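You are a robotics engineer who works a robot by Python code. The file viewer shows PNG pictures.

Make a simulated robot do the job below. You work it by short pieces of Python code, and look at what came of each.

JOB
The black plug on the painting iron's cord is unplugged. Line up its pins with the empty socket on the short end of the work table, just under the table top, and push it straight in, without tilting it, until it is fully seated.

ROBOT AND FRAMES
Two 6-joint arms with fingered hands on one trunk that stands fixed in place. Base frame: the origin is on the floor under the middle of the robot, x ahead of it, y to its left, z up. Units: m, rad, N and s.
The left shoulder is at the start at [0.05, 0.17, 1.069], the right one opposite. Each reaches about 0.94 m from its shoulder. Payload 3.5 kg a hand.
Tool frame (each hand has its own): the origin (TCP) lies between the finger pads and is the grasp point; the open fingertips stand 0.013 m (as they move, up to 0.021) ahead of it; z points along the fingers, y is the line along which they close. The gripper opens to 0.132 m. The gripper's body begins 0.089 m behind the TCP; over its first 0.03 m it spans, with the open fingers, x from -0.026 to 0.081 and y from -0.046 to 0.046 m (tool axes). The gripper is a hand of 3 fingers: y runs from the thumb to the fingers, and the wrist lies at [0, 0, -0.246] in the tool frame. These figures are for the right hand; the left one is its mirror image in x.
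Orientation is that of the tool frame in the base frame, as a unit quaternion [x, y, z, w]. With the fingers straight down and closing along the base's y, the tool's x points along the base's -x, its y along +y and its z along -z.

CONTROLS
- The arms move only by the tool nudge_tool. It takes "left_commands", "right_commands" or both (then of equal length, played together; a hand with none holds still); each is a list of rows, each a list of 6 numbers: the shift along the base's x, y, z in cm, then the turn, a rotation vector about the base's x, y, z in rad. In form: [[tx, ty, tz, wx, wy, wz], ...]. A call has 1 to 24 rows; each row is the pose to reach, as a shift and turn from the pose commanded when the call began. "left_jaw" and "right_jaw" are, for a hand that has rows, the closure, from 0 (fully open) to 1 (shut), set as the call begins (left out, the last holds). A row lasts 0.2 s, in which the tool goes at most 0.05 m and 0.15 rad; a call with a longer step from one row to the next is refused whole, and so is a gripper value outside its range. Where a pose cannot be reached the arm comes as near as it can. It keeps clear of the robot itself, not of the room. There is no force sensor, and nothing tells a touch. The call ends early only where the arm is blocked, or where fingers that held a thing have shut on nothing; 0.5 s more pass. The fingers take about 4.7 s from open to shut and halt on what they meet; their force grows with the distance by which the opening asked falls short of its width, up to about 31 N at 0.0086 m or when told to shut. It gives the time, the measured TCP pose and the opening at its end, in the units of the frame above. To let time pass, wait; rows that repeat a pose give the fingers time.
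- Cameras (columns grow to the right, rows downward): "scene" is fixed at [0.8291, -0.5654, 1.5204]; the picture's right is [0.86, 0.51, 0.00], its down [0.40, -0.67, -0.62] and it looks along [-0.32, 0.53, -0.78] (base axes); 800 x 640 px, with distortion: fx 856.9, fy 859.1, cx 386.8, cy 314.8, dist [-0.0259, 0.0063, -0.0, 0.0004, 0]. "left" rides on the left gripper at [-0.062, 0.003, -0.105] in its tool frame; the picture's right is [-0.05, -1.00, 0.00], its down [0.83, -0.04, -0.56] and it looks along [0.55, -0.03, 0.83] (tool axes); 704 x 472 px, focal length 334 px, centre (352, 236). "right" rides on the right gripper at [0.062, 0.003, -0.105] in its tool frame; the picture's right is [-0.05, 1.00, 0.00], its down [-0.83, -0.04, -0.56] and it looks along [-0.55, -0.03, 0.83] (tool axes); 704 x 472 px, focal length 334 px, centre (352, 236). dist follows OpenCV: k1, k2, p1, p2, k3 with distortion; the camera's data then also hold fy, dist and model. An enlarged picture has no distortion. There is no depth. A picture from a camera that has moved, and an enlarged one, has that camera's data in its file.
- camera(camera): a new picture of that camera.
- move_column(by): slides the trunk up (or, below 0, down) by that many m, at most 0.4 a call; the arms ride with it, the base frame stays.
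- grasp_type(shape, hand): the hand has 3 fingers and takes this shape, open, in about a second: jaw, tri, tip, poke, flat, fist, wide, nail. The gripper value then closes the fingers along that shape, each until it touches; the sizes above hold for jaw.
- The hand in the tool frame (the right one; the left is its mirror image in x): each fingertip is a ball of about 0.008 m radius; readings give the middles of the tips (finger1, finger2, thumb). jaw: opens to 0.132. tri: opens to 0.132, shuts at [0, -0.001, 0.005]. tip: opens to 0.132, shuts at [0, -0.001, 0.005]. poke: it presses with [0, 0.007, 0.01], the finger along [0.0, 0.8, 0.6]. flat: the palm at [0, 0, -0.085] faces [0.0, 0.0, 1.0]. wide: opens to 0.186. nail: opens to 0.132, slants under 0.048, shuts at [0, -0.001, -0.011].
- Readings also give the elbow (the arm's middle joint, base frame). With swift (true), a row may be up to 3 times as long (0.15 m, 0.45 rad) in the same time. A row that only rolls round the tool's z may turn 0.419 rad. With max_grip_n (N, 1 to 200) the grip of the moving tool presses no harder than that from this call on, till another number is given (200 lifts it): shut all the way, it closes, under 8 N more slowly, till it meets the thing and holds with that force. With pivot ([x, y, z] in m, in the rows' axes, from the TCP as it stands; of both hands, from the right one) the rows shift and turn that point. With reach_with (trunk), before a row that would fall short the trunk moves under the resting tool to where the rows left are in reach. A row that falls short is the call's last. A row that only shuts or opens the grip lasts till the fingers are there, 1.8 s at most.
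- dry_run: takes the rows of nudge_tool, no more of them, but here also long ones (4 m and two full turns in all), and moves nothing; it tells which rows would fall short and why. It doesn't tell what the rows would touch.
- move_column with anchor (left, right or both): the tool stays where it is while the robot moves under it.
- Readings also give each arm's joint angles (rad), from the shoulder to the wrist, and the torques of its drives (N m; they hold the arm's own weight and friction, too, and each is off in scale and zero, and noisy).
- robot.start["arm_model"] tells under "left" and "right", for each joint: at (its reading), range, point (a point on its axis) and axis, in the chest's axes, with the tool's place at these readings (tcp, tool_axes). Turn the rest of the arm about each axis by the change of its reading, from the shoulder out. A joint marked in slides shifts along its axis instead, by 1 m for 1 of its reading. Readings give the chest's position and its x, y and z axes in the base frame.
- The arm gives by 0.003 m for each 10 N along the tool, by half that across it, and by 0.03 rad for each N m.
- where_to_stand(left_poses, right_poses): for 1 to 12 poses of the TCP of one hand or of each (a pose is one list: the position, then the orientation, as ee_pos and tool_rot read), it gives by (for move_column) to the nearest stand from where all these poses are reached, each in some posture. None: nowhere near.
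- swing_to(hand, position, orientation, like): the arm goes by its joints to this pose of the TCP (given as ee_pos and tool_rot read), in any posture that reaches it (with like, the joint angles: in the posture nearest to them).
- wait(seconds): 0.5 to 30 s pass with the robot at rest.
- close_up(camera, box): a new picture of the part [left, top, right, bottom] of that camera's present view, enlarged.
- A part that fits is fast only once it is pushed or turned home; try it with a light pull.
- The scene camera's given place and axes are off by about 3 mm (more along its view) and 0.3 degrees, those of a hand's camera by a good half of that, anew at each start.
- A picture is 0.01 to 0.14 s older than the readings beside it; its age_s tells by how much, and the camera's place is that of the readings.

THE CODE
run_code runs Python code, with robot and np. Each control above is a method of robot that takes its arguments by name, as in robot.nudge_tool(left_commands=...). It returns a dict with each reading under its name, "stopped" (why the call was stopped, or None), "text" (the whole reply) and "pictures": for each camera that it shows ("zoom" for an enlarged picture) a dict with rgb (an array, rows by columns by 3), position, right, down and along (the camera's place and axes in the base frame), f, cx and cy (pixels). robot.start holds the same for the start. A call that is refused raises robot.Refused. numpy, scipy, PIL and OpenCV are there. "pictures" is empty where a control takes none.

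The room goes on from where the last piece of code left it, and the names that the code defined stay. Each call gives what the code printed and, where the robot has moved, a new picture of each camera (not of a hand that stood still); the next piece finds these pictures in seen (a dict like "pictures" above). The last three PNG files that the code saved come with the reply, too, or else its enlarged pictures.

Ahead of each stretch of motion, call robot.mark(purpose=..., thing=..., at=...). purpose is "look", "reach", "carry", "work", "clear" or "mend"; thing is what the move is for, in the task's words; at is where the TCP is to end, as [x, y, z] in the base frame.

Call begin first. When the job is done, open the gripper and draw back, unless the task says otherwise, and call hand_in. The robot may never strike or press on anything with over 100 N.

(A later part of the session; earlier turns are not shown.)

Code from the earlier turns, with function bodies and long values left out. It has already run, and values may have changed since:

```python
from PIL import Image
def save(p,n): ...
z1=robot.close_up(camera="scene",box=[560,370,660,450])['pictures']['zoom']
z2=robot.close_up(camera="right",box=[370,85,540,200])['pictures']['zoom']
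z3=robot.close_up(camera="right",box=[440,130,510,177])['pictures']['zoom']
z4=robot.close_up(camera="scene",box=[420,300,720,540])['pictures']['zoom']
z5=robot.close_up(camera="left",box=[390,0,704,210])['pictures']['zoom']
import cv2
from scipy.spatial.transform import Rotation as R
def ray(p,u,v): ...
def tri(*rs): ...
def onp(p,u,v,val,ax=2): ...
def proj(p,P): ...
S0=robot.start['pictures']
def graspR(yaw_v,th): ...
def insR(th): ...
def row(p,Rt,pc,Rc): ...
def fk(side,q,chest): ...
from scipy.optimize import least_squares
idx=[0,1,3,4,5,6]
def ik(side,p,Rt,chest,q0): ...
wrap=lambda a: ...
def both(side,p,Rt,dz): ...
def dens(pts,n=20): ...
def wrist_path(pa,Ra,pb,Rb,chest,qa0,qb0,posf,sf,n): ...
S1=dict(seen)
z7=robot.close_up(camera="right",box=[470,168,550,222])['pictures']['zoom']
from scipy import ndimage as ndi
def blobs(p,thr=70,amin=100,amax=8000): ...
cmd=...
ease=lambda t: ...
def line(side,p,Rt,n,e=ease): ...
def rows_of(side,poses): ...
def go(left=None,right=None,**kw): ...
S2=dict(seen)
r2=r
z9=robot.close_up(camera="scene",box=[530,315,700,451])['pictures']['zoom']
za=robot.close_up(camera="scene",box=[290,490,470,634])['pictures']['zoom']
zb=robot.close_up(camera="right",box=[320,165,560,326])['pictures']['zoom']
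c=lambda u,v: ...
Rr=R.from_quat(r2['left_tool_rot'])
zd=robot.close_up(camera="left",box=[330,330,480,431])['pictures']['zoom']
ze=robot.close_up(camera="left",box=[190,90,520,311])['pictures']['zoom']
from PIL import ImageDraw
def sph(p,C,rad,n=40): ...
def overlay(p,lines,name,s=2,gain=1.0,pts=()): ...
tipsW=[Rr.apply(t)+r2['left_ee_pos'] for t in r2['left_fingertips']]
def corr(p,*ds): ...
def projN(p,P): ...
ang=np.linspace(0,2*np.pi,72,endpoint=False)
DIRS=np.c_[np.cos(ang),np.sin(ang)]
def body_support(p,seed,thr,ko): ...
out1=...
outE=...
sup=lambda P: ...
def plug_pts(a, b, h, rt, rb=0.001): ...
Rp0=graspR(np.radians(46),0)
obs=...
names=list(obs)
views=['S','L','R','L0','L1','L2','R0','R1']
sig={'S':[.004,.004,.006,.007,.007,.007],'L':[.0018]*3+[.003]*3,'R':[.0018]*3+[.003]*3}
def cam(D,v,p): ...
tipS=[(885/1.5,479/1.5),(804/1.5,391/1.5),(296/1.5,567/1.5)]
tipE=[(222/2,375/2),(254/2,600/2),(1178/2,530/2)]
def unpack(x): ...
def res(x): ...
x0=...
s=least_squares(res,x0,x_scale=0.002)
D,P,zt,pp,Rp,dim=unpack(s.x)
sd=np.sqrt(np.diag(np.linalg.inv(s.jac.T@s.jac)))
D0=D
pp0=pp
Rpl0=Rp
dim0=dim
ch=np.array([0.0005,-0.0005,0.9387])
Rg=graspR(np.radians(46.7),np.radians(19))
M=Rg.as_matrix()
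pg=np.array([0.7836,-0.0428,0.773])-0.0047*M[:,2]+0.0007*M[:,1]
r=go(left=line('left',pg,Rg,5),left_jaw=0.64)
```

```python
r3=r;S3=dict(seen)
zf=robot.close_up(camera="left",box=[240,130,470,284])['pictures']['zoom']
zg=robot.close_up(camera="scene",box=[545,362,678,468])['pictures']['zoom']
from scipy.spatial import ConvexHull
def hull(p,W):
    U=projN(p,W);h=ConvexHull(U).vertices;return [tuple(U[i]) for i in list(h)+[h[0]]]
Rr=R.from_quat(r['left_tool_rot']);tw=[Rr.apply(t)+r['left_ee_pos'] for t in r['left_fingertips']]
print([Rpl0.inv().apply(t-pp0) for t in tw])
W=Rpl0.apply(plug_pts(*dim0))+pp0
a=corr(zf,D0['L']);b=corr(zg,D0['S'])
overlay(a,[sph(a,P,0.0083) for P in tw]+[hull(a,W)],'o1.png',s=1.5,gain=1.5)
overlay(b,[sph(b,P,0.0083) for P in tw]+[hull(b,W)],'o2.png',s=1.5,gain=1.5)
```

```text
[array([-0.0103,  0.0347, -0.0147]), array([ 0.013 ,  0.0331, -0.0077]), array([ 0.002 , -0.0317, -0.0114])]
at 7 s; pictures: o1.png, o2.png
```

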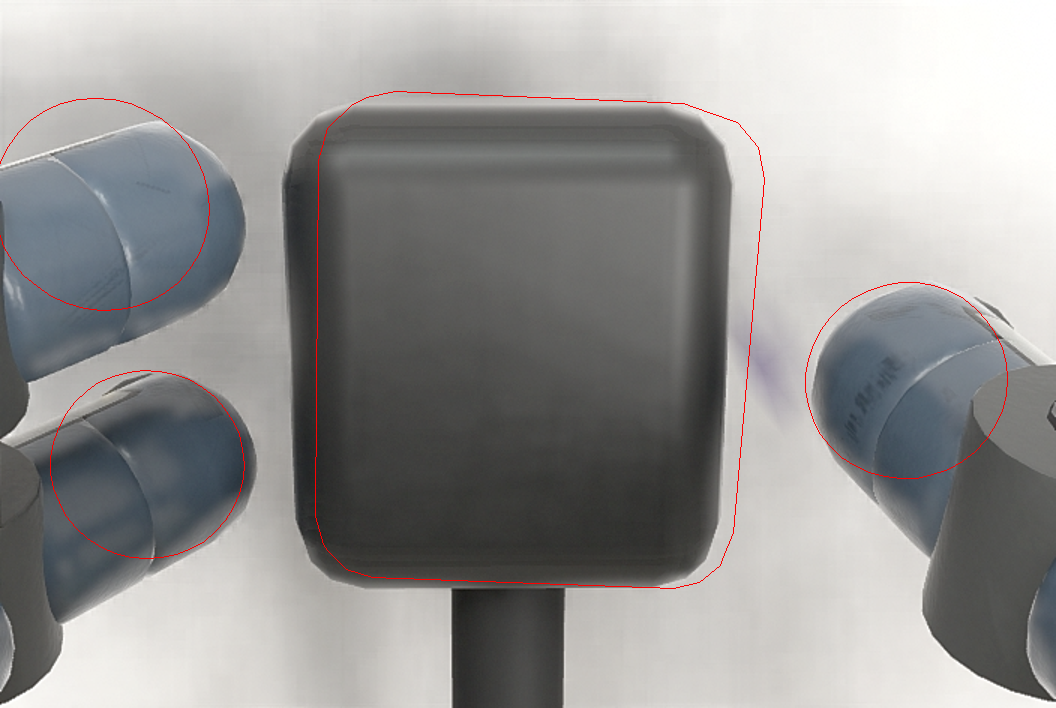

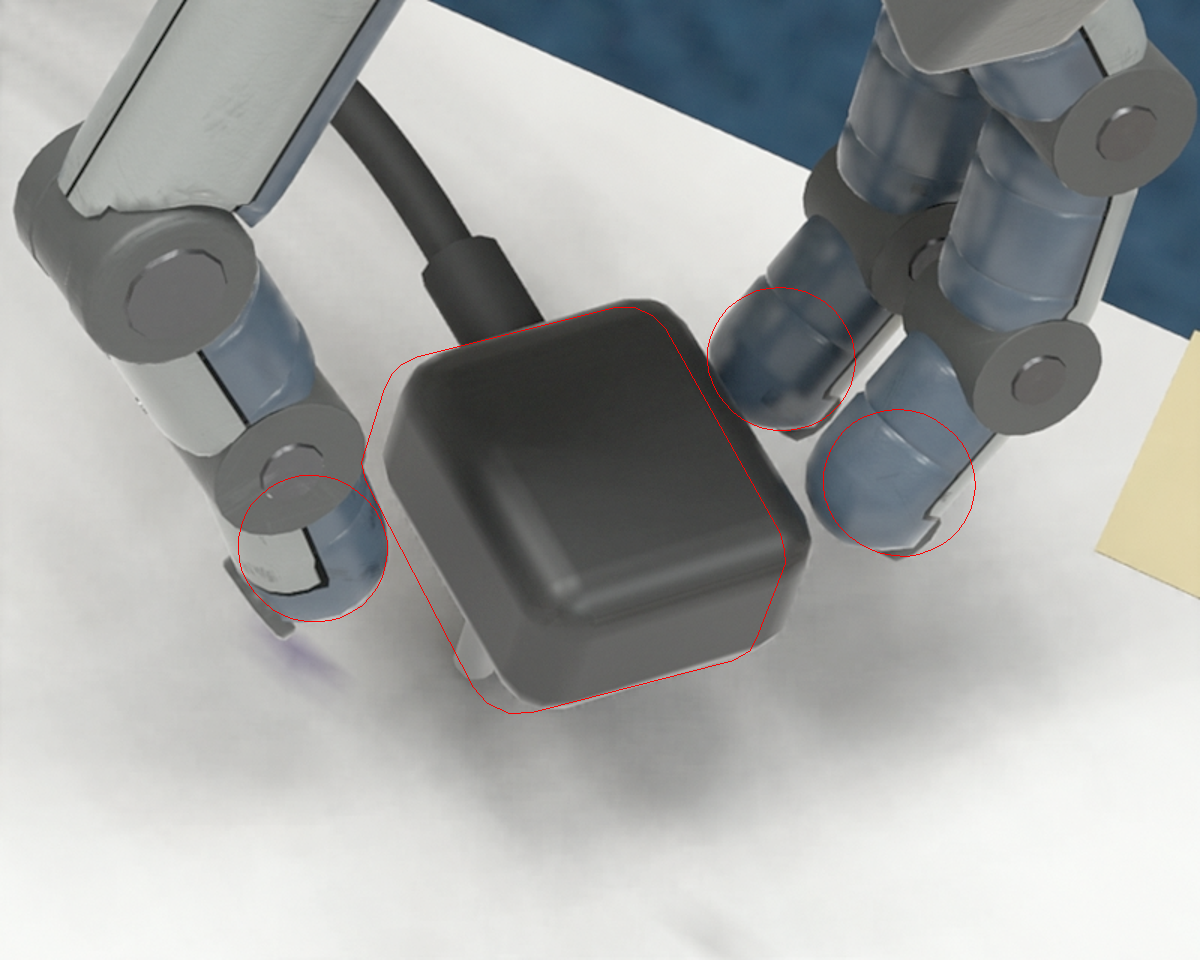

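```python
def fit_plug(views,p0,R0,dim=None,free=False):
    dim=dim0 if dim is None else dim
    def f(x):
        W=(R.from_rotvec(x[3:6])*R0).apply(plug_pts(*(x[6:] if free else dim)))+x[:3]
        return np.concatenate([((sup(projN(p,W))-sup(o))/s)[m] for p,o,s,m in views])
    s=least_squares(f,np.r_[p0,0,0,0,dim] if free else np.r_[p0,0,0,0],x_scale=0.002)
    print('cost',round(s.cost,1),'sd',np.sqrt(np.diag(np.linalg.inv(s.jac.T@s.jac))),s.x[6:])
    return s.x[:3],R.from_rotvec(s.x[3:6])*R0
oF=np.array([(283,180),(289,145),(313,117),(350,104),(662,105),(698,115),(724,143),(732,183),(719,520),(711,553),(687,578),(655,587),(368,588),(334,579),(306,556),(296,522)])/1.5
oG=np.array([(384,462),(403,391),(416,366),(437,353),(627,299),(650,298),(668,305),(684,321),(801,518),(810,538),(810,556),(780,632),(757,651),(565,706),(541,708),(513,696),(499,681),(386,486)])/1.5
ALL=np.ones(72,bool)
pp1,Rp1=fit_plug([(a,oF,2,ALL),(b,oG,2,ALL)],pp0,Rpl0,free=True);print(pp1,Rp1.as_matrix())
print([Rp1.inv().apply(t-pp1) for t in tw])
print('pin tip',Rp1.inv().apply(onp(b,472/1.5,660/1.5,zt+0.0022)-pp1))
```

```text
cost 43.9 sd [0.0001 0.0001 0.0002 0.0085 0.0076 0.003  0.0002 0.0002 0.0003 0.0003] [0.0381 0.0345 0.0219 0.0045]
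[ 0.7855 -0.0415  0.7613] [[-0.7553  0.6548  0.0274]
 [ 0.6545  0.7558 -0.021 ]
 [-0.0345  0.0021 -0.9994]]
[array([-0.0115,  0.0321, -0.0142]), array([ 0.0119,  0.0314, -0.0074]), array([ 0.0035, -0.0338, -0.0113])]
pin tip [ 0.0008 -0.009   0.0205]
at 7 s; pictures: none, as the robot has not moved
```

```python
Rg=graspR(np.radians(49.1),np.radians(19));M1=Rp1.as_matrix()
pg=cmd['left'][0]-0.0012*M1[:,0]-0.0008*M1[:,1]+np.array([0,0,0.0011])
print(ik('left',pg,Rg,ch,r2['left_joint angles']))
robot.mark(purpose="reach",thing="black plug",at=[float(x) for x in pg])
r=go(left=[(pg,Rg)]*4,left_jaw=1.0)
zf=robot.close_up(camera="left",box=[240,130,470,284])['pictures']['zoom']
zg=robot.close_up(camera="scene",box=[545,362,678,468])['pictures']['zoom']
overlay(zf,[],'o1.png',s=1.5,gain=1.5);overlay(zg,[],'o2.png',s=1.5,gain=1.5)
```

```text
[-0.2339  1.6746  0.      0.2749  0.1534 -1.3807  1.0841]
left pos [0.7829, -0.0418, 0.7794] err mm [-0.449   0.8311  0.8163] rot err [ 0.     -0.005  -0.0022]
  open 0.0327 tips [[-0.012, 0.0241, 0.0049], [0.0124, 0.0239, 0.0052], [0.0004, -0.0234, 0.0027]] q [-0.232, 1.677, 0.0, 0.274, 0.152, -1.381, 1.08] tau [-0.04, 15.55, -0.74, 0.86, 0.29, 0.37, 0.42]
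stopped None t 8.3 chest [0.001, -0.0016, 0.9386]
at 8 s; pictures: scene, left, o1.png, o2.png
```

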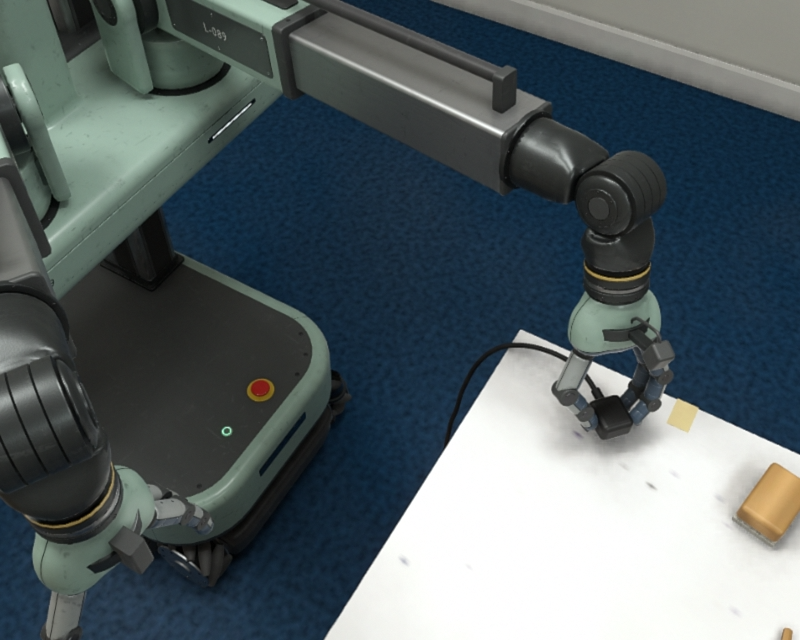

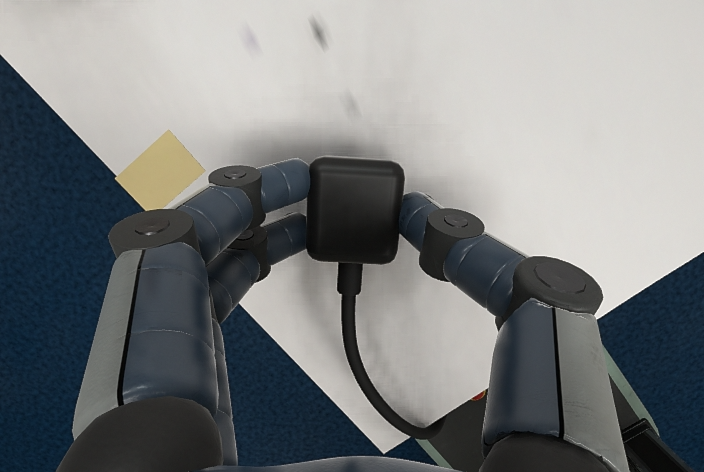

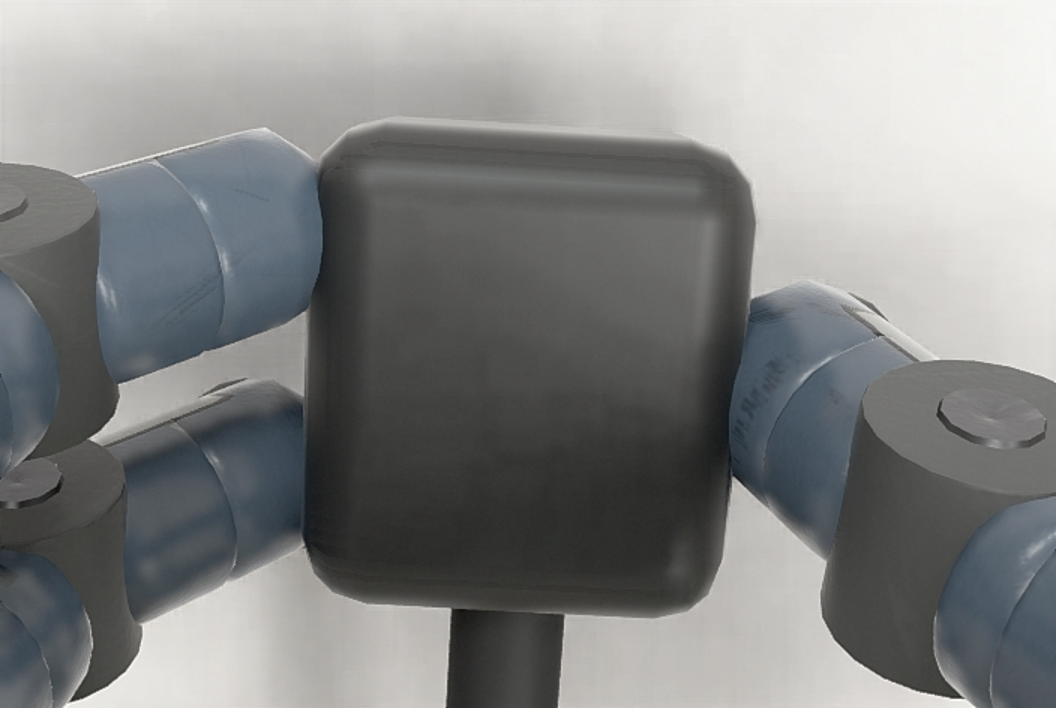

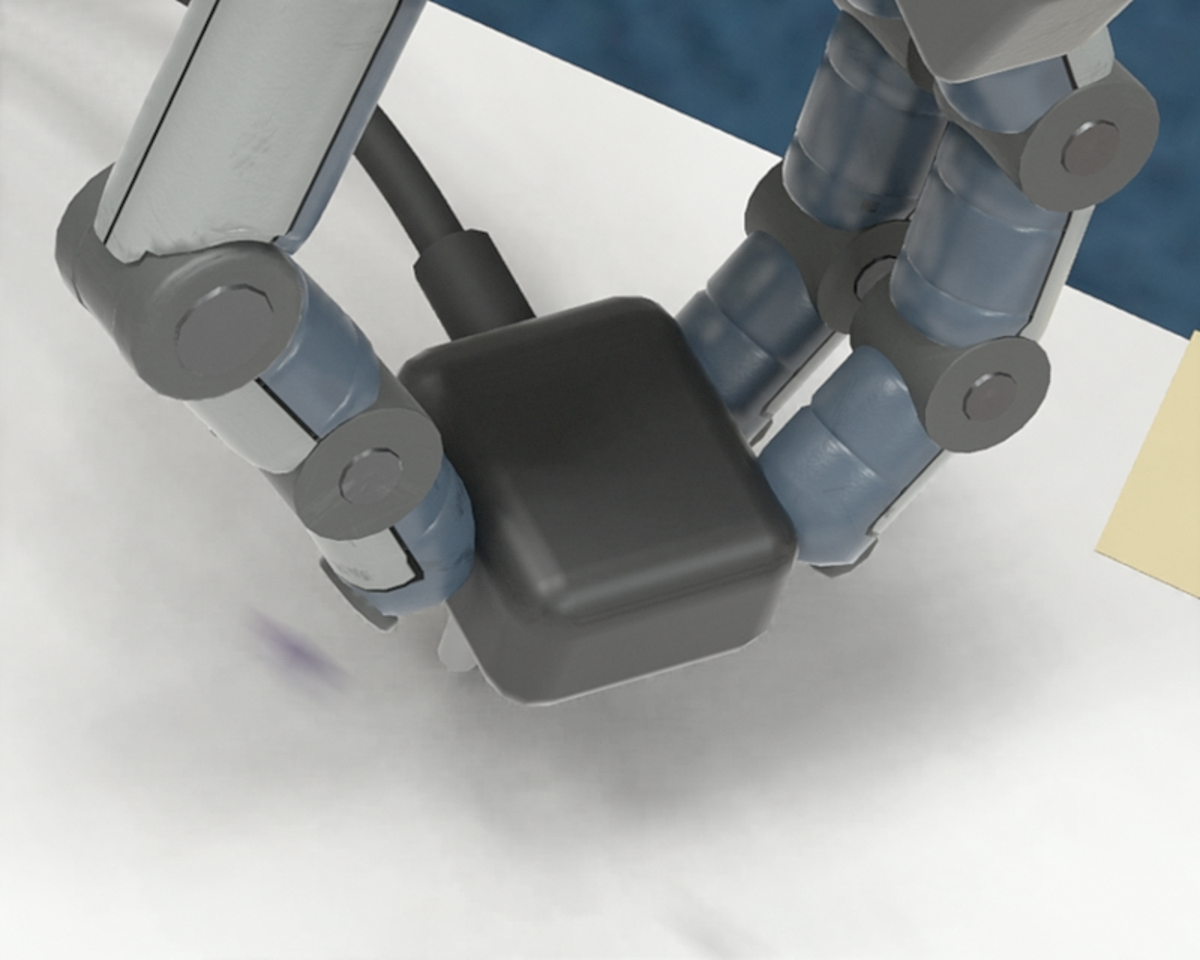

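```python
r4=r
a=corr(zf,D0['L']);b=corr(zg,D0['S'])
oF=np.array([(320,160),(350,130),(389,116),(684,133),(722,149),(748,180),(756,220),(721,562),(711,591),(687,611),(656,617),(371,604),(339,597),(314,574),(304,545),(315,200)])/1.5
oG=np.array([(397,375),(408,360),(429,349),(617,296),(641,296),(660,303),(675,319),(789,516),(798,536),(797,553),(768,632),(745,650),(554,703),(530,705),(501,693),(487,678),(375,480)])/1.5
deg=np.degrees(ang)
pp2,Rp2=fit_plug([(a,oF,2,ALL),(b,oG,2,~((deg>148)&(deg<215)))],pp1,Rp1,free=True);print(pp2,Rp2.as_matrix())
Rr=R.from_quat(r['left_tool_rot']);tw=[Rr.apply(t)+r['left_ee_pos'] for t in r['left_fingertips']]
print([Rp2.inv().apply(t-pp2) for t in tw])
relR=Rr.inv()*Rp2;relp=Rr.inv().apply(pp2-r['left_ee_pos']);print(relp,np.degrees(relR.as_rotvec()))
Rsock=insR(0);sock=np.array([0.637,-0.2905,0.6553])
def tool_for(pf,Rf): 
    Rt=Rf*relR.inv();return np.array(pf)-Rt.apply(relp),Rt
DZ=0.21
pb,Rb=tool_for(sock+[-0.06,0,DZ],Rsock);pa,Ra=cmd['left'];print(pb,Rb.as_matrix())
def trap(t,a=0.2):
    t=np.clip(t,0,1);v=1/(1-a)
    return v*t*t/(2*a) if t<a else (1-v*(1-t)**2/(2*a) if t>1-a else v*(t-a/2))
C=[pa,pa+[-0.02,0.012,0.12],np.array([0.62,-0.08,0.88]),pb]
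def bez(C,t): return (1-t)**3*C[0]+3*t*(1-t)**2*C[1]+3*t*t*(1-t)*C[2]+t**3*C[3]
WL=wrist_path(pa,Ra,pb,Rb,ch,r['left_joint angles'],[-0.93,1.2,0,0.18,0.98,1.14,0.58],lambda t:bez(C,trap(t,0.15)),lambda t:trap((t-0.1)/0.9,0.17),24)
prev=(pa,Ra)
for Pq,RR,q in WL:
    print(Pq,RR.as_matrix()[:,2],q,round(np.linalg.norm(Pq-prev[0]),3),round((RR*prev[1].inv()).magnitude(),3));prev=(Pq,RR)
# right hand: out of the way, camera facing the socket from the side
qr0=np.array(r['right_joint angles']);chL=ch-[0,0,DZ]
camR=np.array([0.062,0.003,-0.105]);axR=np.array([[-0.051,0.9987,0],[-0.831,-0.043,-0.555],[-0.554,-0.028,0.832]])
def rcost(x,show=False):
    q=np.zeros(7);q[idx]=x;p,Rt=fk('right',q,chL);cp=p+Rt.apply(camR);d=Rt.apply(axR)@(sock-[0.025,0,0]-cp)
    u,v=334*d[0]/d[2],334*d[1]/d[2];T=Rt.apply([[0,0.08,0.01],[0,-0.08,0.01],[0,0.08,-0.04]])+p
    if show: print(q,p,Rt.as_matrix(),cp,u,v,T,sep='\n')
    h=lambda z:np.maximum(z,0)
    return np.r_[(cp-[0.555,-0.55,0.69])/[0.01,0.04,0.02],h(abs(u)-90)/5,h(abs(v)-140)/5,h(T[:,0]-0.575)/0.002,h(T[:,1]+0.44)/0.002,(x-qr0[idx])/[.5,.5,.2,.8,.8,.8],h(abs(q[6])-2.85)/0.01,h(abs(q[5])-1.93)/0.01,h(0.02-q[3])/0.002]
sr=least_squares(rcost,qr0[idx]);rcost(sr.x,True)
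```

```text
cost 70.1 sd [0.0002 0.0002 0.0003 0.015  0.0155 0.0035 0.0002 0.0002 0.0005 0.0003] [0.0402 0.0354 0.0194 0.0064]
[ 0.7843 -0.0413  0.7634] [[-0.7446  0.6633 -0.075 ]
 [ 0.6613  0.7483  0.0525]
 [ 0.091  -0.0105 -0.9958]]
[array([-0.0105,  0.0227, -0.0166]), array([ 0.0116,  0.0224, -0.0063]), array([ 0.0012, -0.0248, -0.0129])]
[0.0045 0.0013 0.0153] [ 0.8565 24.4373  0.4303]
[ 0.5612 -0.292   0.8631] [[ 0.4137 -0.0129  0.9103]
 [-0.0041  0.9999  0.0161]
 [-0.9104 -0.0104  0.4136]]
[ 0.7829 -0.0424  0.781 ] [ 0.2492 -0.2138 -0.9446] [-0.2337  1.678   0.      0.2738  0.1534 -1.3807  1.0841] 0.002 0.003
[ 0.7814 -0.0418  0.7881] [ 0.2582 -0.2159 -0.9417] [-0.2334  1.6877  0.      0.2707  0.1534 -1.3807  1.0841] 0.007 0.01
[ 0.7783 -0.0411  0.7991] [ 0.278  -0.2224 -0.9345] [-0.2329  1.7026  0.      0.2636  0.1556 -1.3735  1.0826] 0.011 0.022
[ 0.7728 -0.041   0.8127] [ 0.3298 -0.2458 -0.9115] [-0.2306  1.7182  0.      0.2458  0.1693 -1.3295  1.0736] 0.015 0.062
[ 0.7656 -0.0419  0.8254] [ 0.4077 -0.2833 -0.8681] [-0.2273  1.7275  0.      0.2188  0.1954 -1.2455  1.0563] 0.015 0.097
[ 0.7571 -0.0439  0.8363] [ 0.5042 -0.3293 -0.7983] [-0.2243  1.726   0.      0.1847  0.2338 -1.1215  1.0309] 0.014 0.128
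[ 0.7475 -0.0471  0.8457] [ 0.6008 -0.3717 -0.7077] [-0.2249  1.7128  0.      0.149   0.2794 -0.9747  1.0008] 0.014 0.139
[ 0.7368 -0.0515  0.8535] [ 0.6815 -0.4026 -0.6111] [-0.2319  1.6915  0.      0.1166  0.325  -0.8278  0.9706] 0.014 0.13
[ 0.7252 -0.0573  0.86  ] [ 0.7474 -0.4228 -0.5124] [-0.246   1.663   0.      0.0881  0.3705 -0.6809  0.9404] 0.014 0.12
[ 0.7129 -0.0645  0.8652] [ 0.8002 -0.4332 -0.4147] [-0.2681  1.6286  0.      0.0635  0.4161 -0.534   0.9103] 0.015 0.112
[ 0.7001 -0.0731  0.8692] [ 0.8416 -0.4348 -0.3202] [-0.2984  1.5895  0.      0.0429  0.4617 -0.3871  0.8801] 0.016 0.103
[ 0.6868 -0.0833  0.8722] [ 0.8735 -0.4288 -0.2304] [-0.3373  1.5473  0.      0.0265  0.5073 -0.2402  0.85  ] 0.017 0.096
[ 0.6733 -0.0951  0.8741] [ 0.8975 -0.4161 -0.146 ] [-0.3847  1.5032  0.      0.0145  0.5529 -0.0933  0.8198] 0.018 0.089
[ 0.6596 -0.1086  0.8752] [ 0.9151 -0.3975 -0.0672] [-0.4401  1.4588  0.      0.0069  0.5984  0.0536  0.7897] 0.019 0.083
[ 0.6459 -0.1238  0.8755] [ 0.9276 -0.3736  0.0063] [-0.5028  1.4156  0.      0.004   0.644   0.2005  0.7595] 0.02 0.079
[ 0.6324 -0.1409  0.875 ] [ 0.9358 -0.3444  0.0751] [-0.5717  1.375   0.      0.0061  0.6896  0.3474  0.7294] 0.022 0.076
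[ 0.6192 -0.1599  0.874 ] [ 0.9405 -0.3095  0.14  ] [-0.6451  1.3384  0.      0.0136  0.7352  0.4943  0.6992] 0.023 0.074
[ 0.6064 -0.1808  0.8725] [ 0.9421 -0.2678  0.2016] [-0.7213  1.307   0.      0.0269  0.7808  0.6412  0.669 ] 0.025 0.075
[ 0.5943 -0.2038  0.8706] [ 0.9407 -0.2178  0.2601] [-0.7981  1.2821  0.      0.0466  0.8263  0.7881  0.6389] 0.026 0.078
[ 0.5829 -0.229   0.8685] [ 0.9359 -0.1576  0.315 ] [-0.8731  1.2647  0.      0.073   0.8719  0.935   0.6087] 0.028 0.082
[ 0.5729 -0.2548  0.8662] [ 0.9278 -0.0902  0.362 ] [-0.9401  1.2559  0.      0.1044  0.9147  1.0728  0.5804] 0.028 0.083
[ 0.5662 -0.275   0.8645] [ 0.9192 -0.0339  0.3923] [-0.9856  1.2543  0.      0.1313  0.9457  1.1728  0.5599] 0.021 0.065
[ 0.5624 -0.2877  0.8635] [0.9127 0.0032 0.4086] [-1.0112  1.2552  0.      0.1492  0.9644  1.2328  0.5476] 0.013 0.041
[ 0.5612 -0.292   0.8631] [0.9103 0.0161 0.4136] [-1.0194  1.2559  0.      0.1554  0.9706  1.2528  0.5435] 0.004 0.014
[ 0.8561  1.7911  0.      0.2063  0.6651 -1.9524 -2.8606]
[ 0.5246 -0.5014  0.671 ]
[[-0.7104 -0.637   0.2991]
 [-0.4322  0.7304  0.529 ]
 [-0.5555  0.2465 -0.7942]]
[ 0.4472 -0.5816  0.7207]
104.99622792912591
26.8889326365766
[[ 0.4766 -0.4377  0.6828]
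 [ 0.5785 -0.5546  0.6433]
 [ 0.4616 -0.4642  0.7225]]
at 8 s; pictures: none, as the robot has not moved
```

```python
def rcost(x,show=False):
    q=np.zeros(7);q[idx]=x;p,Rt=fk('right',q,chL);cp=p+Rt.apply(camR);d=Rt.apply(axR)@(sock-[0.025,0,0]-cp)
    u,v=np.arctan2(d[0],d[2]),np.arctan2(d[1],d[2]);T=Rt.apply([[0,0.08,0.01],[0,-0.08,0.01],[0,0.08,-0.04],[0,-0.08,-0.04]])+p
    if show: print('q',q,'p',p,'z',Rt.as_matrix()[:,2],'cam',cp,'uv',np.degrees([u,v]),'tips',T[:2].ravel())
    h=lambda z:np.maximum(z,0)
    clear=np.linalg.norm(T[:,:2]-[0.645,-0.46],axis=1)
    return np.r_[(cp-[0.585,-0.58,0.70])/[0.015,0.05,0.03],h(abs(u)-0.3)/.02,h(abs(v)-0.42)/.02,h(0.09-clear)/0.005,h(T[:,1]+0.45)/0.005,(x-qr0[idx])/[1,1,.4,1.5,1.5,1.5],h(abs(q[6])-2.85)/0.02,h(abs(q[4])-2.7)/0.02,h(abs(q[5])-1.93)/0.02,h(0.02-q[3])/0.005,h(q[3]-0.265)/0.005]
rng=np.random.default_rng(0);sols=[]
for i in range(25):
    s_=least_squares(rcost,[0.9,1.6,0.2,rng.uniform(-2.7,2.7),rng.uniform(-1.9,-0.5),rng.uniform(-2.8,2.8)],max_nfev=200);sols.append((s_.cost,s_.x))
sols.sort(key=lambda a:a[0]);last=-1
for cst,x in sols[:16]:
    if abs(cst-last)>0.05: print(round(cst,2));rcost(x,True)
    last=cst
```

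```text
2.93
q [ 0.9309  1.5438  0.      0.2653  1.3017 -1.9303  0.7777] p [ 0.5849 -0.5162  0.6523] z [ 0.5099  0.8262 -0.2395] cam [ 0.5789 -0.622   0.7126] uv [-17.3188 -13.9335] tips [ 0.6245 -0.5468  0.589   0.5556 -0.469   0.7107]
3.25
q [ 0.8108  1.3296  0.      0.2655  2.276  -1.827   0.3732] p [ 0.6241 -0.5105  0.7308] z [0.4675 0.5775 0.6692] cam [ 0.5761 -0.6185  0.7006] uv [-8.6478 24.0952] tips [ 0.6994 -0.5308  0.7106  0.558  -0.4786  0.7644]
3.97
q [ 0.8237  1.334   0.      0.2651 -0.8899  1.8067 -2.6321] p [ 0.6254 -0.5172  0.729 ] z [0.4975 0.5749 0.6496] cam [ 0.5816 -0.6267  0.6978] uv [-4.2728 24.1197] tips [ 0.6994 -0.5312  0.7001  0.5614 -0.4918  0.7709]
4.7
q [ 0.9331  1.5373  0.      0.2652 -1.835   1.9303 -2.3435] p [ 0.5841 -0.5167  0.6494] z [ 0.5119  0.8269 -0.2328] cam [ 0.5783 -0.6236  0.7078] uv [-17.2572 -13.7263] tips [ 0.6223 -0.5464  0.585   0.5561 -0.4704  0.7092]
4.84
q [ 0.8694  1.6527  0.      0.2063  1.0626 -1.4259  1.9328] p [ 0.6449 -0.5441  0.6657] z [ 0.7788  0.4176 -0.4681] cam [ 0.5856 -0.6444  0.7019] uv [ 4.3613 24.1289] tips [ 0.6132 -0.544   0.5916  0.6923 -0.5359  0.7304]
6.73
q [ 0.9281  1.5233  0.      0.2011  1.5482 -1.9397  1.5148] p [ 0.5527 -0.4579  0.6992] z [ 0.53    0.848  -0.0042] cam [ 0.5496 -0.5798  0.6969] uv [  8.9516 -14.2466] tips [ 0.5581 -0.4499  0.6192  0.5579 -0.449   0.7792]
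13.03
q [ 0.8789  1.7062  0.      0.2695  1.1549 -1.9464 -2.8574] p [ 0.5985 -0.5032  0.7188] z [ 0.4558  0.7836 -0.4222] cam [ 0.5196 -0.5959  0.7104] uv [ 19.1037 -24.3758] tips [ 0.5423 -0.4482  0.7366  0.6638 -0.5426  0.6927]
at 8 s; pictures: none, as the robot has not moved
```

```python
def rcost(x,show=False):
    q=np.zeros(7);q[idx]=x;p,Rt=fk('right',q,chL);cp=p+Rt.apply(camR);d=Rt.apply(axR)@(sock-[0.025,0,0]-cp)
    u,v=np.arctan2(d[0],d[2]),np.arctan2(d[1],d[2]);T=Rt.apply([[0,0.08,0.01],[0,-0.08,0.01],[0,0.08,-0.04],[0,-0.08,-0.04]])+p
    if show: print('q',q,'p',p,'z',Rt.as_matrix()[:,2],'cam',cp,'uv',352+334*np.tan(u),236+334*np.tan(v),'tips',T[:2].ravel())
    h=lambda z:np.maximum(z,0)
    clear=np.linalg.norm(T[:,:2]-[0.645,-0.46],axis=1)
    return np.r_[(cp-[0.585,-0.58,0.70])/[0.015,0.05,0.03],h(abs(u)-0.55)/.02,(v+0.42)/.02,h(0.09-clear)/0.005,h(T[:,1]+0.46)/0.005,(x-qr0[idx])/[1,1,.4,1.5,1.5,1.5],h(abs(q[6])-2.85)/0.02,h(abs(q[4])-2.7)/0.02,h(abs(q[5])-1.9)/0.02,h(0.02-q[3])/0.005,h(q[3]-0.26)/0.005]
sr=least_squares(rcost,[0.88,1.7,0.26,1.15,-1.9,-2.85]);rcost(sr.x,True)
qr1=np.zeros(7);qr1[idx]=sr.x
off=cmd['right'][0]-fk('right',qr0,ch)[0]
WR=[]
for k in range(1,25):
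    p_,R_=fk('right',qr0+(qr1-qr0)*trap(k/20,0.3),ch);WR.append((p_+off,R_))
print([w[0] for w in WR[::4]]);print([w[1].apply([0,0.08,0.01])+w[0] for w in WR[::4]])
C=[pa,pa+[-0.015,0.008,0.12],np.array([0.68,-0.15,0.885]),pb]
WL=wrist_path(pa,Ra,pb,Rb,ch,r['left_joint angles'],[-0.93,1.2,0,0.18,0.98,1.14,0.58],lambda t:bez(C,trap(t,0.15)),lambda t:trap((t-0.1)/0.9,0.17),24)
prev=(pa,Ra);st=[]
for Pq,RR,q in WL: st.append((RR*prev[1].inv()).magnitude());prev=(Pq,RR)
print(max(st),min(w[2][3] for w in WL))
print(robot.dry_run(left_commands=rows_of('left',WL),right_commands=rows_of('right',WR))['text'])
```

```text
q [ 0.8866  1.6935  0.      0.2638  1.1416 -1.8524 -2.8585] p [ 0.6107 -0.5168  0.7072] z [ 0.5336  0.7277 -0.431 ] cam [ 0.5235 -0.6018  0.6995] uv 519.8021316836735 86.2341408584521 tips [ 0.5596 -0.4564  0.7229  0.6724 -0.5627  0.683 ]
[array([ 0.5311, -0.4515,  0.8717]), array([ 0.547 , -0.4504,  0.8637]), array([ 0.5761, -0.4555,  0.8632]), array([ 0.5997, -0.4764,  0.8819]), array([ 0.6103, -0.5085,  0.9083]), array([ 0.6112, -0.5179,  0.9155])]
[array([ 0.5307, -0.3715,  0.8621]), array([ 0.5385, -0.3702,  0.8651]), array([ 0.5514, -0.3807,  0.8804]), array([ 0.5596, -0.4101,  0.9041]), array([ 0.5608, -0.4473,  0.926 ]), array([ 0.5602, -0.4575,  0.9311])]
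0.13889580608666963 0.04302139660128477
every row is in reach
left fingertips at the last pose, as now bent (base frame): [[0.56, -0.268, 0.877], [0.57, -0.268, 0.855], [0.564, -0.315, 0.866]]
right fingertips at the last pose, as now bent (base frame): [[0.555, -0.466, 0.922], [0.566, -0.462, 0.943], [0.665, -0.564, 0.895]]
at 8 s; pictures: scene
```

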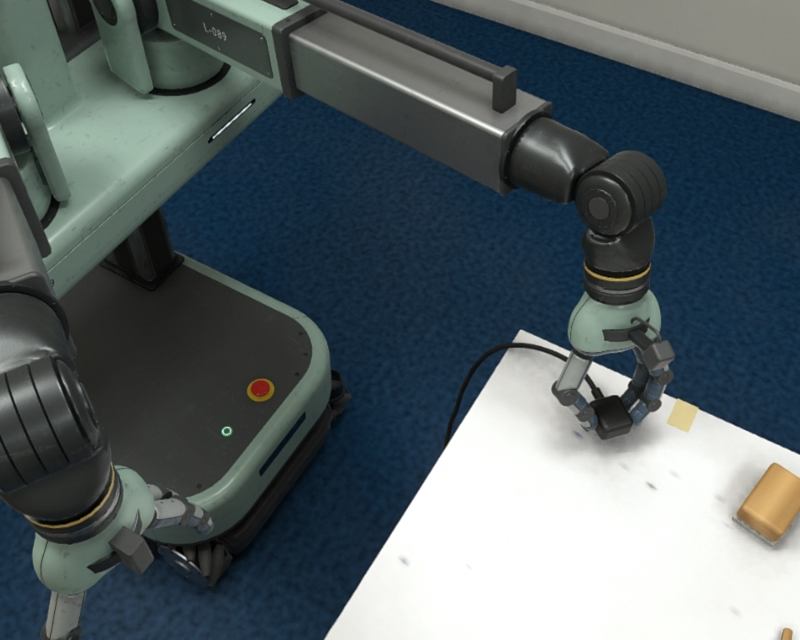

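```python
robot.mark(purpose="carry",thing="black plug",at=[float(x) for x in pb-[0,0,DZ]])
r=go(left=WL,right=WR)
```

```text
left pos [0.5608, -0.2926, 0.8657] err mm [-0.3902 -0.6125  2.5913] rot err [ 0.0047 -0.0027  0.0003]
  open 0.0327 tips [[-0.012, 0.0241, 0.0049], [0.0124, 0.0239, 0.0052], [0.0004, -0.0234, 0.0027]] q [-1.018, 1.26, 0.0, 0.152, 0.967, 1.25, 0.538] tau [-0.02, 12.49, -0.66, -9.63, -0.72, 0.38, 0.53]
right pos [0.6098, -0.5165, 0.9154] err mm [-1.4101  1.4266 -0.1073] rot err [-0.0001 -0.0015  0.0008]
  open 0.132 tips [[0.012, 0.0748, 0.0051], [-0.0117, 0.0735, 0.0045], [-0.0003, -0.0746, 0.0042]] q [0.887, 1.693, 0.0, 0.264, 1.14, -1.85, -2.861] tau [0.17, 15.86, 0.02, 2.29, 0.89, 0.1, -0.03]
stopped None t 14.0 chest [-0.0011, -0.0023, 0.9383]
at 14 s; pictures: scene, right, left
```

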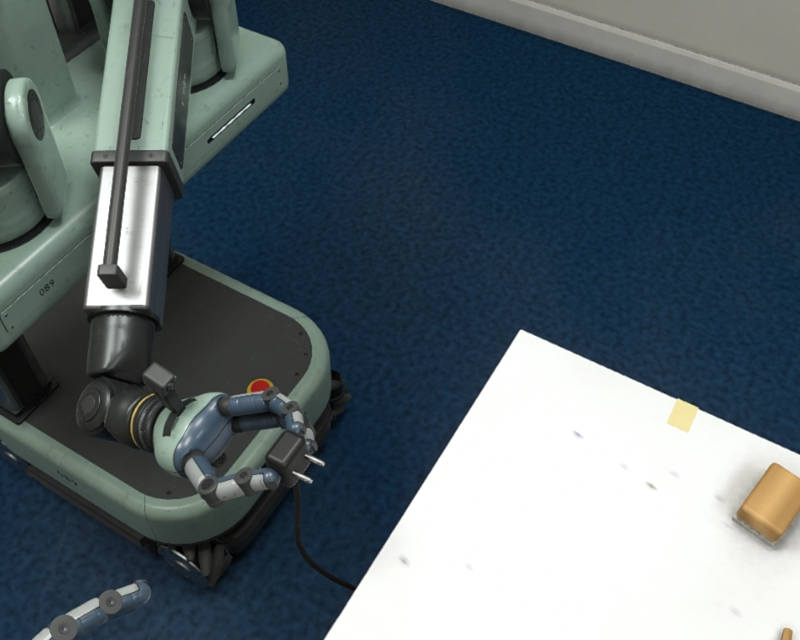

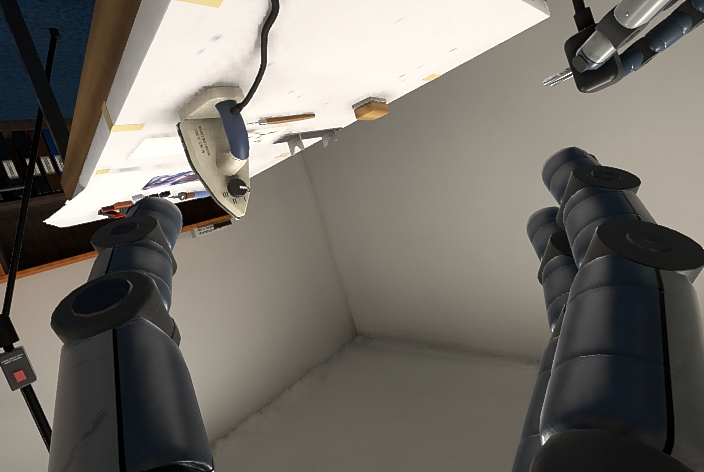

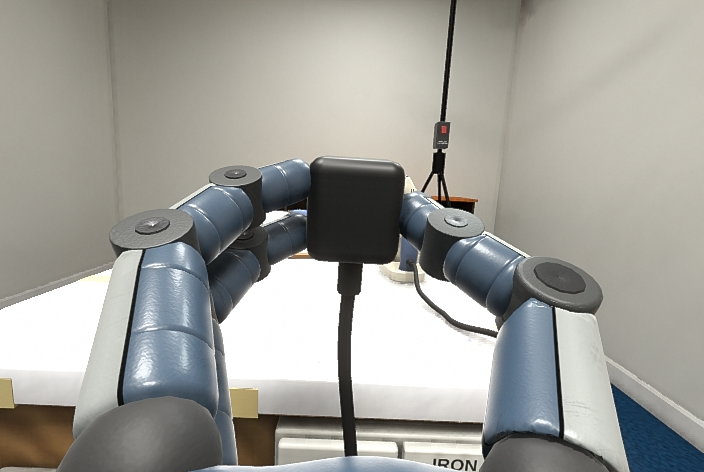

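```python
r5=r;S5=dict(seen)
s5=robot.close_up(camera="scene",box=[235,410,355,506])['pictures']['zoom']
q5=robot.close_up(camera="right",box=[520,15,650,102])['pictures']['zoom']
l5=robot.close_up(camera="left",box=[240,130,470,284])['pictures']['zoom']
ra=robot.close_up(camera="right",box=[400,0,560,107])['pictures']['zoom']
overlay(s5,[],'o1.png',s=1.5,gain=1.5);overlay(q5,[],'o2.png',s=1.5,gain=1.5);overlay(l5,[],'o3.png',s=1.5,gain=1.5)
```

```text
at 14 s; pictures: o1.png, o2.png, o3.png
```

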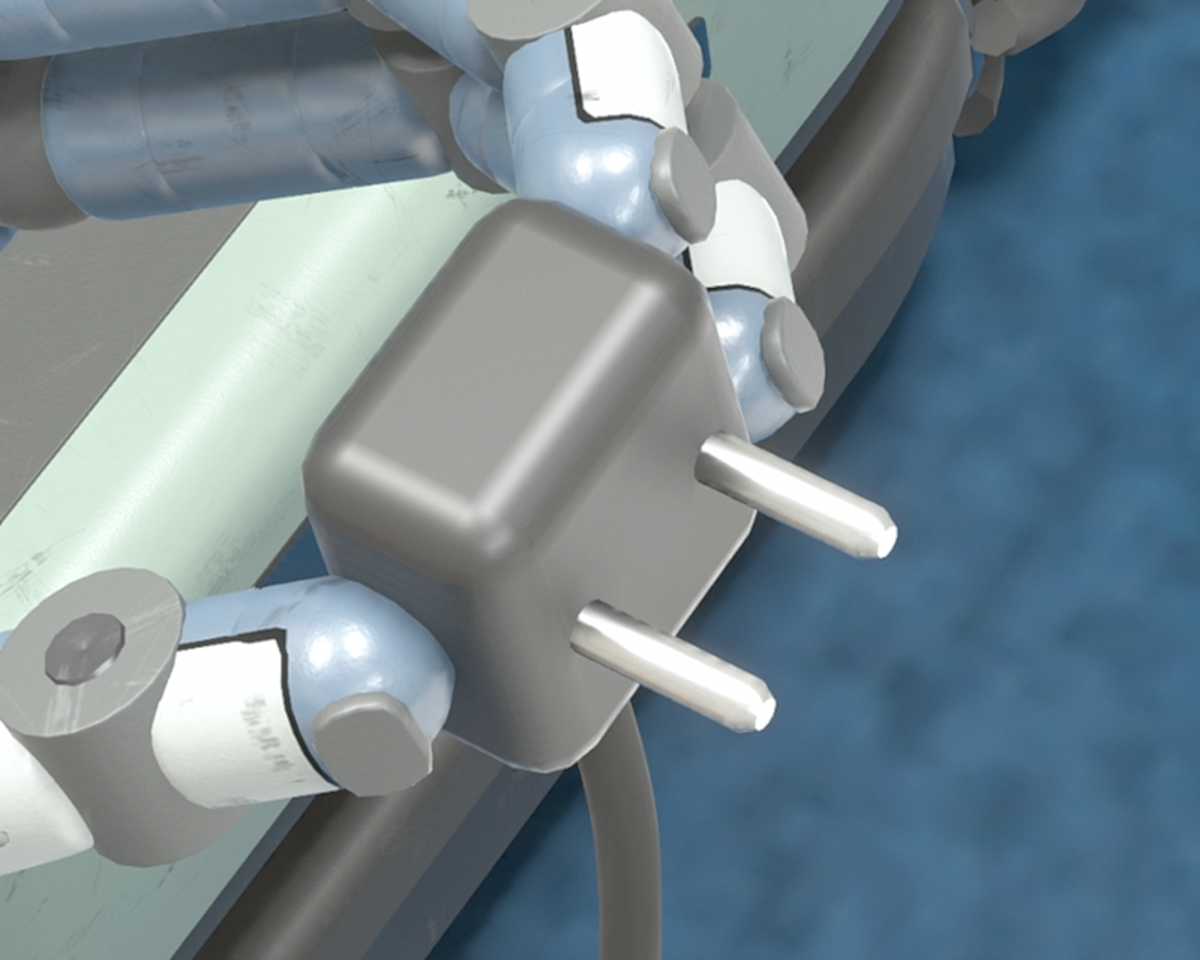

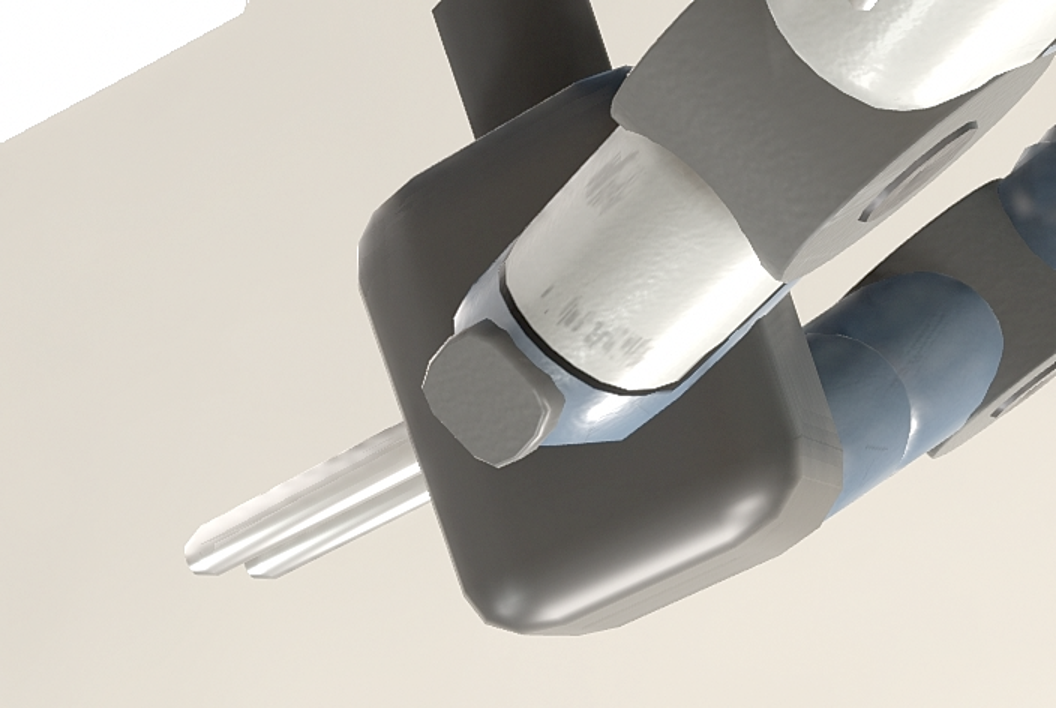

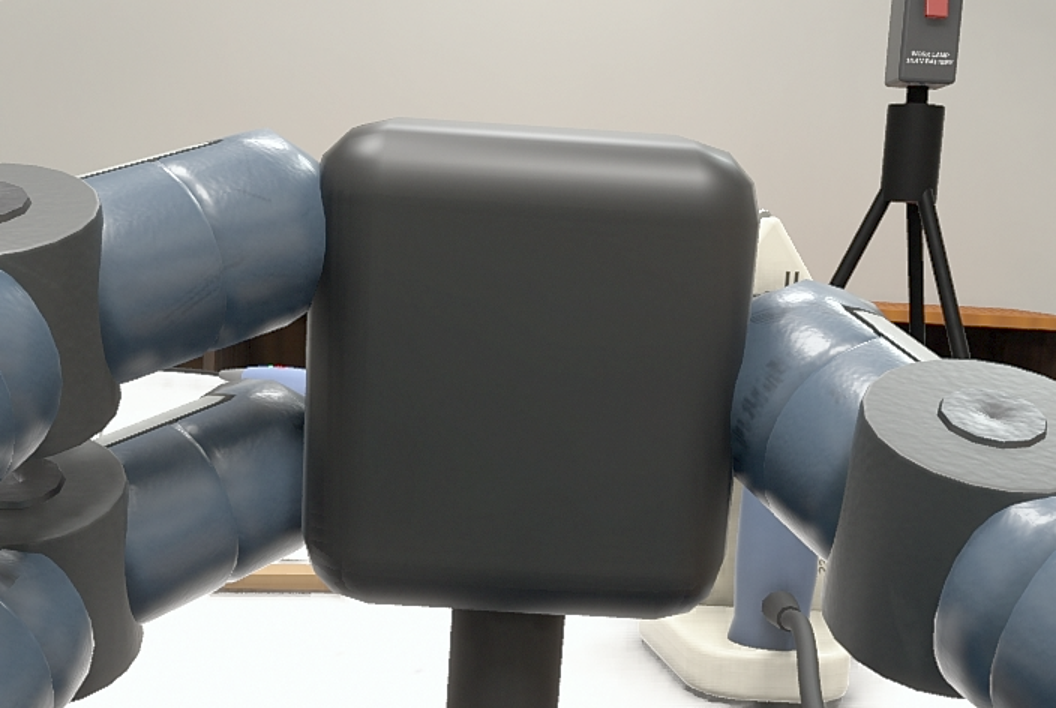

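```python
_t=np.linspace(0,np.pi/2,4)
_U=np.array([[np.cos(ph)*np.cos(t),np.cos(ph)*np.sin(t),np.sin(ph)] for t in _t for ph in _t])
_S=np.array([[a,b,c_] for a in (1,-1) for b in (1,-1) for c_ in (1,-1)])
def plug_pts(a,b,h,rt):
    return (_S[:,None,:]*(np.array([a,b,h])/2-rt+rt*_U)[None]).reshape(-1,3)-[0,0,h/2]
def sdist(U,pts):
    E=ConvexHull(U).equations;return (pts@E[:,:2].T+E[:,2]).max(1)
oS5=np.array([(303,468),(316,434),(400,328),(488,217),(517,198),(556,202),(620,231),(688,266),(706,289),(730,370),(751,529),(710,589),(617,715),(580,760),(546,773),(508,766),(460,740),(320,545),(306,497)])/1.5
oQ5=np.array([(358,248),(373,211),(414,177),(500,127),(579,82),(360,290),(390,385),(445,535),(464,593),(487,623),(526,634),(579,635),(622,626),(700,592),(780,556),(822,525),(842,490),(841,447),(800,313)])/1.5
oL5=np.array([(324,156),(351,129),(391,117),(540,125),(687,135),(724,150),(750,180),(758,220),(722,563),(712,592),(688,612),(657,618),(600,615),(420,607),(372,604),(339,596),(315,574),(304,545),(306,420)])/1.5
out1b=np.array([(203,341),(219,285),(229,263),(248,251),(417,209),(440,208),(457,213),(471,228),(570,405),(577,424),(577,441),(552,503),(534,521),(355,568),(334,570),(312,560),(302,549),(205,363)],float)
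pinS5=np.array([(714,460),(887,543),(589,627),(765,714)])/1.5
def pins(L): return np.array([[0,.0095,0],[0,.0095,L],[0,-.0095,0],[0,-.0095,L]])
obs['A'].append(('R5',q5,245/1.5,13/1.5,2))
# general bundle adjustment
PL={'table':(pp0,Rpl0),'p5':(pb+Rb.apply(relp),Rsock)}
sil=[('table','S',z1,out1b,1.5),('table','L2',ze,outE,1),('p5','S',s5,oS5,1.5),('p5','R5',q5,oQ5,1.5),('p5','L5',l5,oL5,1.5)]
pinobs=[('p5','S',s5,i,pinS5[i],2) for i in range(4)]+[('p5','R5',q5,3,np.array([191,559])/1.5,2.5),('p5','R5',q5,1,np.array([250,564])/1.5,3)]
R5=R.from_quat(r5['left_tool_rot']);tw5=[R5.apply(t)+r5['left_ee_pos'] for t in r5['left_fingertips']]
tipobs=[('S',z9,T,a_,5) for T,a_ in zip(tipsW,tipS)]+[('L2',ze,T,b_,8) for T,b_ in zip(tipsW,tipE)]
def BA():
    names=list(obs);vs=sorted({o[0] for k in obs for o in obs[k]}|{s[1] for s in sil}|{s[1] for s in pinobs}|{'L','R'});pl=list(PL)
    sg={v:sig.get(v,[.0007]*3+[.001]*3) for v in vs}
    def un(x):
        D={v:x[6*i:6*i+6] for i,v in enumerate(vs)};n=6*len(vs)
        P={k:x[n+3*i:n+3*i+3] for i,k in enumerate(names)};n+=3*len(names)
        Q={k:(x[n+6*i:n+6*i+3],R.from_rotvec(x[n+6*i+3:n+6*i+6])*PL[k][1]) for i,k in enumerate(pl)};n+=6*len(pl)
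        return D,P,Q,x[n],x[n+1:n+5],x[n+5]
    def res(x):
        D,P,Q,zt,dim,L=un(x);e=[D[v]/sg[v] for v in vs]
        for k in names:
            for v,p,u,w,s in obs[k]: e.append((proj(cam(D,v,p),P[k])-[u,w])/s)
            if k[0] not in 'hx' and k[:2]!='sc': e.append([(P[k][2]-zt)/0.0003])
        e.append([(P['A'][0]-P['B'][0])/0.002,(P['hA'][2]-P['hB'][2])/0.0001,(P['hA'][0]-P['hB'][0])/0.0002,(P['hB'][1]-P['hA'][1]-0.019)/0.0001])
        for v,p,T,a,s in tipobs: e.append((proj(cam(D,v,p),T)-a)/s)
        B=plug_pts(*dim)
        for k,v,p,o,s in sil: e.append(sdist(projN(cam(D,v,p),Q[k][1].apply(B)+Q[k][0]),o)/s)
        for k,v,p,i,uv,s in pinobs: e.append((proj(cam(D,v,p),Q[k][1].apply(pins(L)[i])+Q[k][0])-uv)/s)
        for f_ in extra: e.append(f_(D,P,Q))
        return np.concatenate(e)
    x0=np.r_[np.zeros(6*len(vs)),np.concatenate([tri(*[ray(p,u,w) for v,p,u,w,s in obs[k]])[0] for k in names]),np.concatenate([np.r_[PL[k][0],0,0,0] for k in pl]),0.738,0.039,0.035,0.024,0.005,0.019]
    s=least_squares(res,x0,x_scale=0.002,max_nfev=40);print('cost',s.cost,len(s.fun));return un(s.x)
extra=[]
D,P,Q,zt,dim,Lp=BA()
print(D,P['hA'],P['hB'],P['A'],zt,dim,Lp,sep='\n')
for k in Q: print(k,Q[k][0],Q[k][1].as_matrix(),sep='\n')
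print('rot vs socket deg',np.degrees((Q['p5'][1]*Rsock.inv()).as_rotvec()))
print([Q['p5'][1].inv().apply(t-Q['p5'][0]) for t in tw5])
def show(p,pose,name,s=1.5):
    W=pose[1].apply(plug_pts(*dim))+pose[0];N=projN(p,pose[1].apply(pins(Lp))+pose[0])
    overlay(p,[hull(p,W),[tuple(N[0]),tuple(N[1])],[tuple(N[2]),tuple(N[3])]],name,s=s,gain=1.5,pts=[tuple(proj(p,P[k])) for k in ('hA','hB')])
show(cam(D,'S',s5),Q['p5'],'o1.png');show(cam(D,'R5',q5),Q['p5'],'o2.png')
```

```text
cost 27.130641426733046 246
{'L': array([-0.0002,  0.0001, -0.0045, -0.0021,  0.0019,  0.0002]), 'L0': array([ 0.    ,  0.0004,  0.0002, -0.0003, -0.    ,  0.0001]), 'L1': array([ 0.0003, -0.0005, -0.0004,  0.0002,  0.0001, -0.    ]), 'L2': array([-0.0001,  0.0002,  0.0002, -0.0002,  0.0001, -0.    ]), 'L5': array([-0.0002, -0.0001, -0.0007, -0.    , -0.    ,  0.    ]), 'R': array([-0.0016,  0.0005,  0.0022, -0.0019, -0.0013,  0.0017]), 'R0': array([-0.0002,  0.0003,  0.0002, -0.0004, -0.0003,  0.0002]), 'R1': array([ 0.0001, -0.0002, -0.0002,  0.0002,  0.0001, -0.0002]), 'R5': array([-0.0001, -0.0001,  0.0003, -0.    , -0.    ,  0.0002]), 'S': array([-0.0018, -0.0034, -0.0008,  0.0084,  0.0016, -0.0042])}
[ 0.6387 -0.3004  0.6551]
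[ 0.6387 -0.2814  0.6551]
[0.6499 0.0397 0.7395]
0.739562853086892
[0.0399 0.0357 0.0239 0.0058]
0.018505019684079773
table
[ 0.7842 -0.0435  0.7584]
[[-0.7275  0.6858  0.0182]
 [ 0.6855  0.7278 -0.0202]
 [-0.0271 -0.0023 -0.9996]]
p5
[ 0.5789 -0.2915  0.8686]
[[ 0.094  -0.0077  0.9955]
 [ 0.0067  1.      0.0071]
 [-0.9955  0.006   0.0941]]
rot vs socket deg [ 0.3628 -5.3958  0.4269]
[array([-0.0115,  0.0233, -0.0178]), array([ 0.0114,  0.0229, -0.0095]), array([ 0.0004, -0.0243, -0.0154])]
at 14 s; pictures: o1.png, o2.png
```

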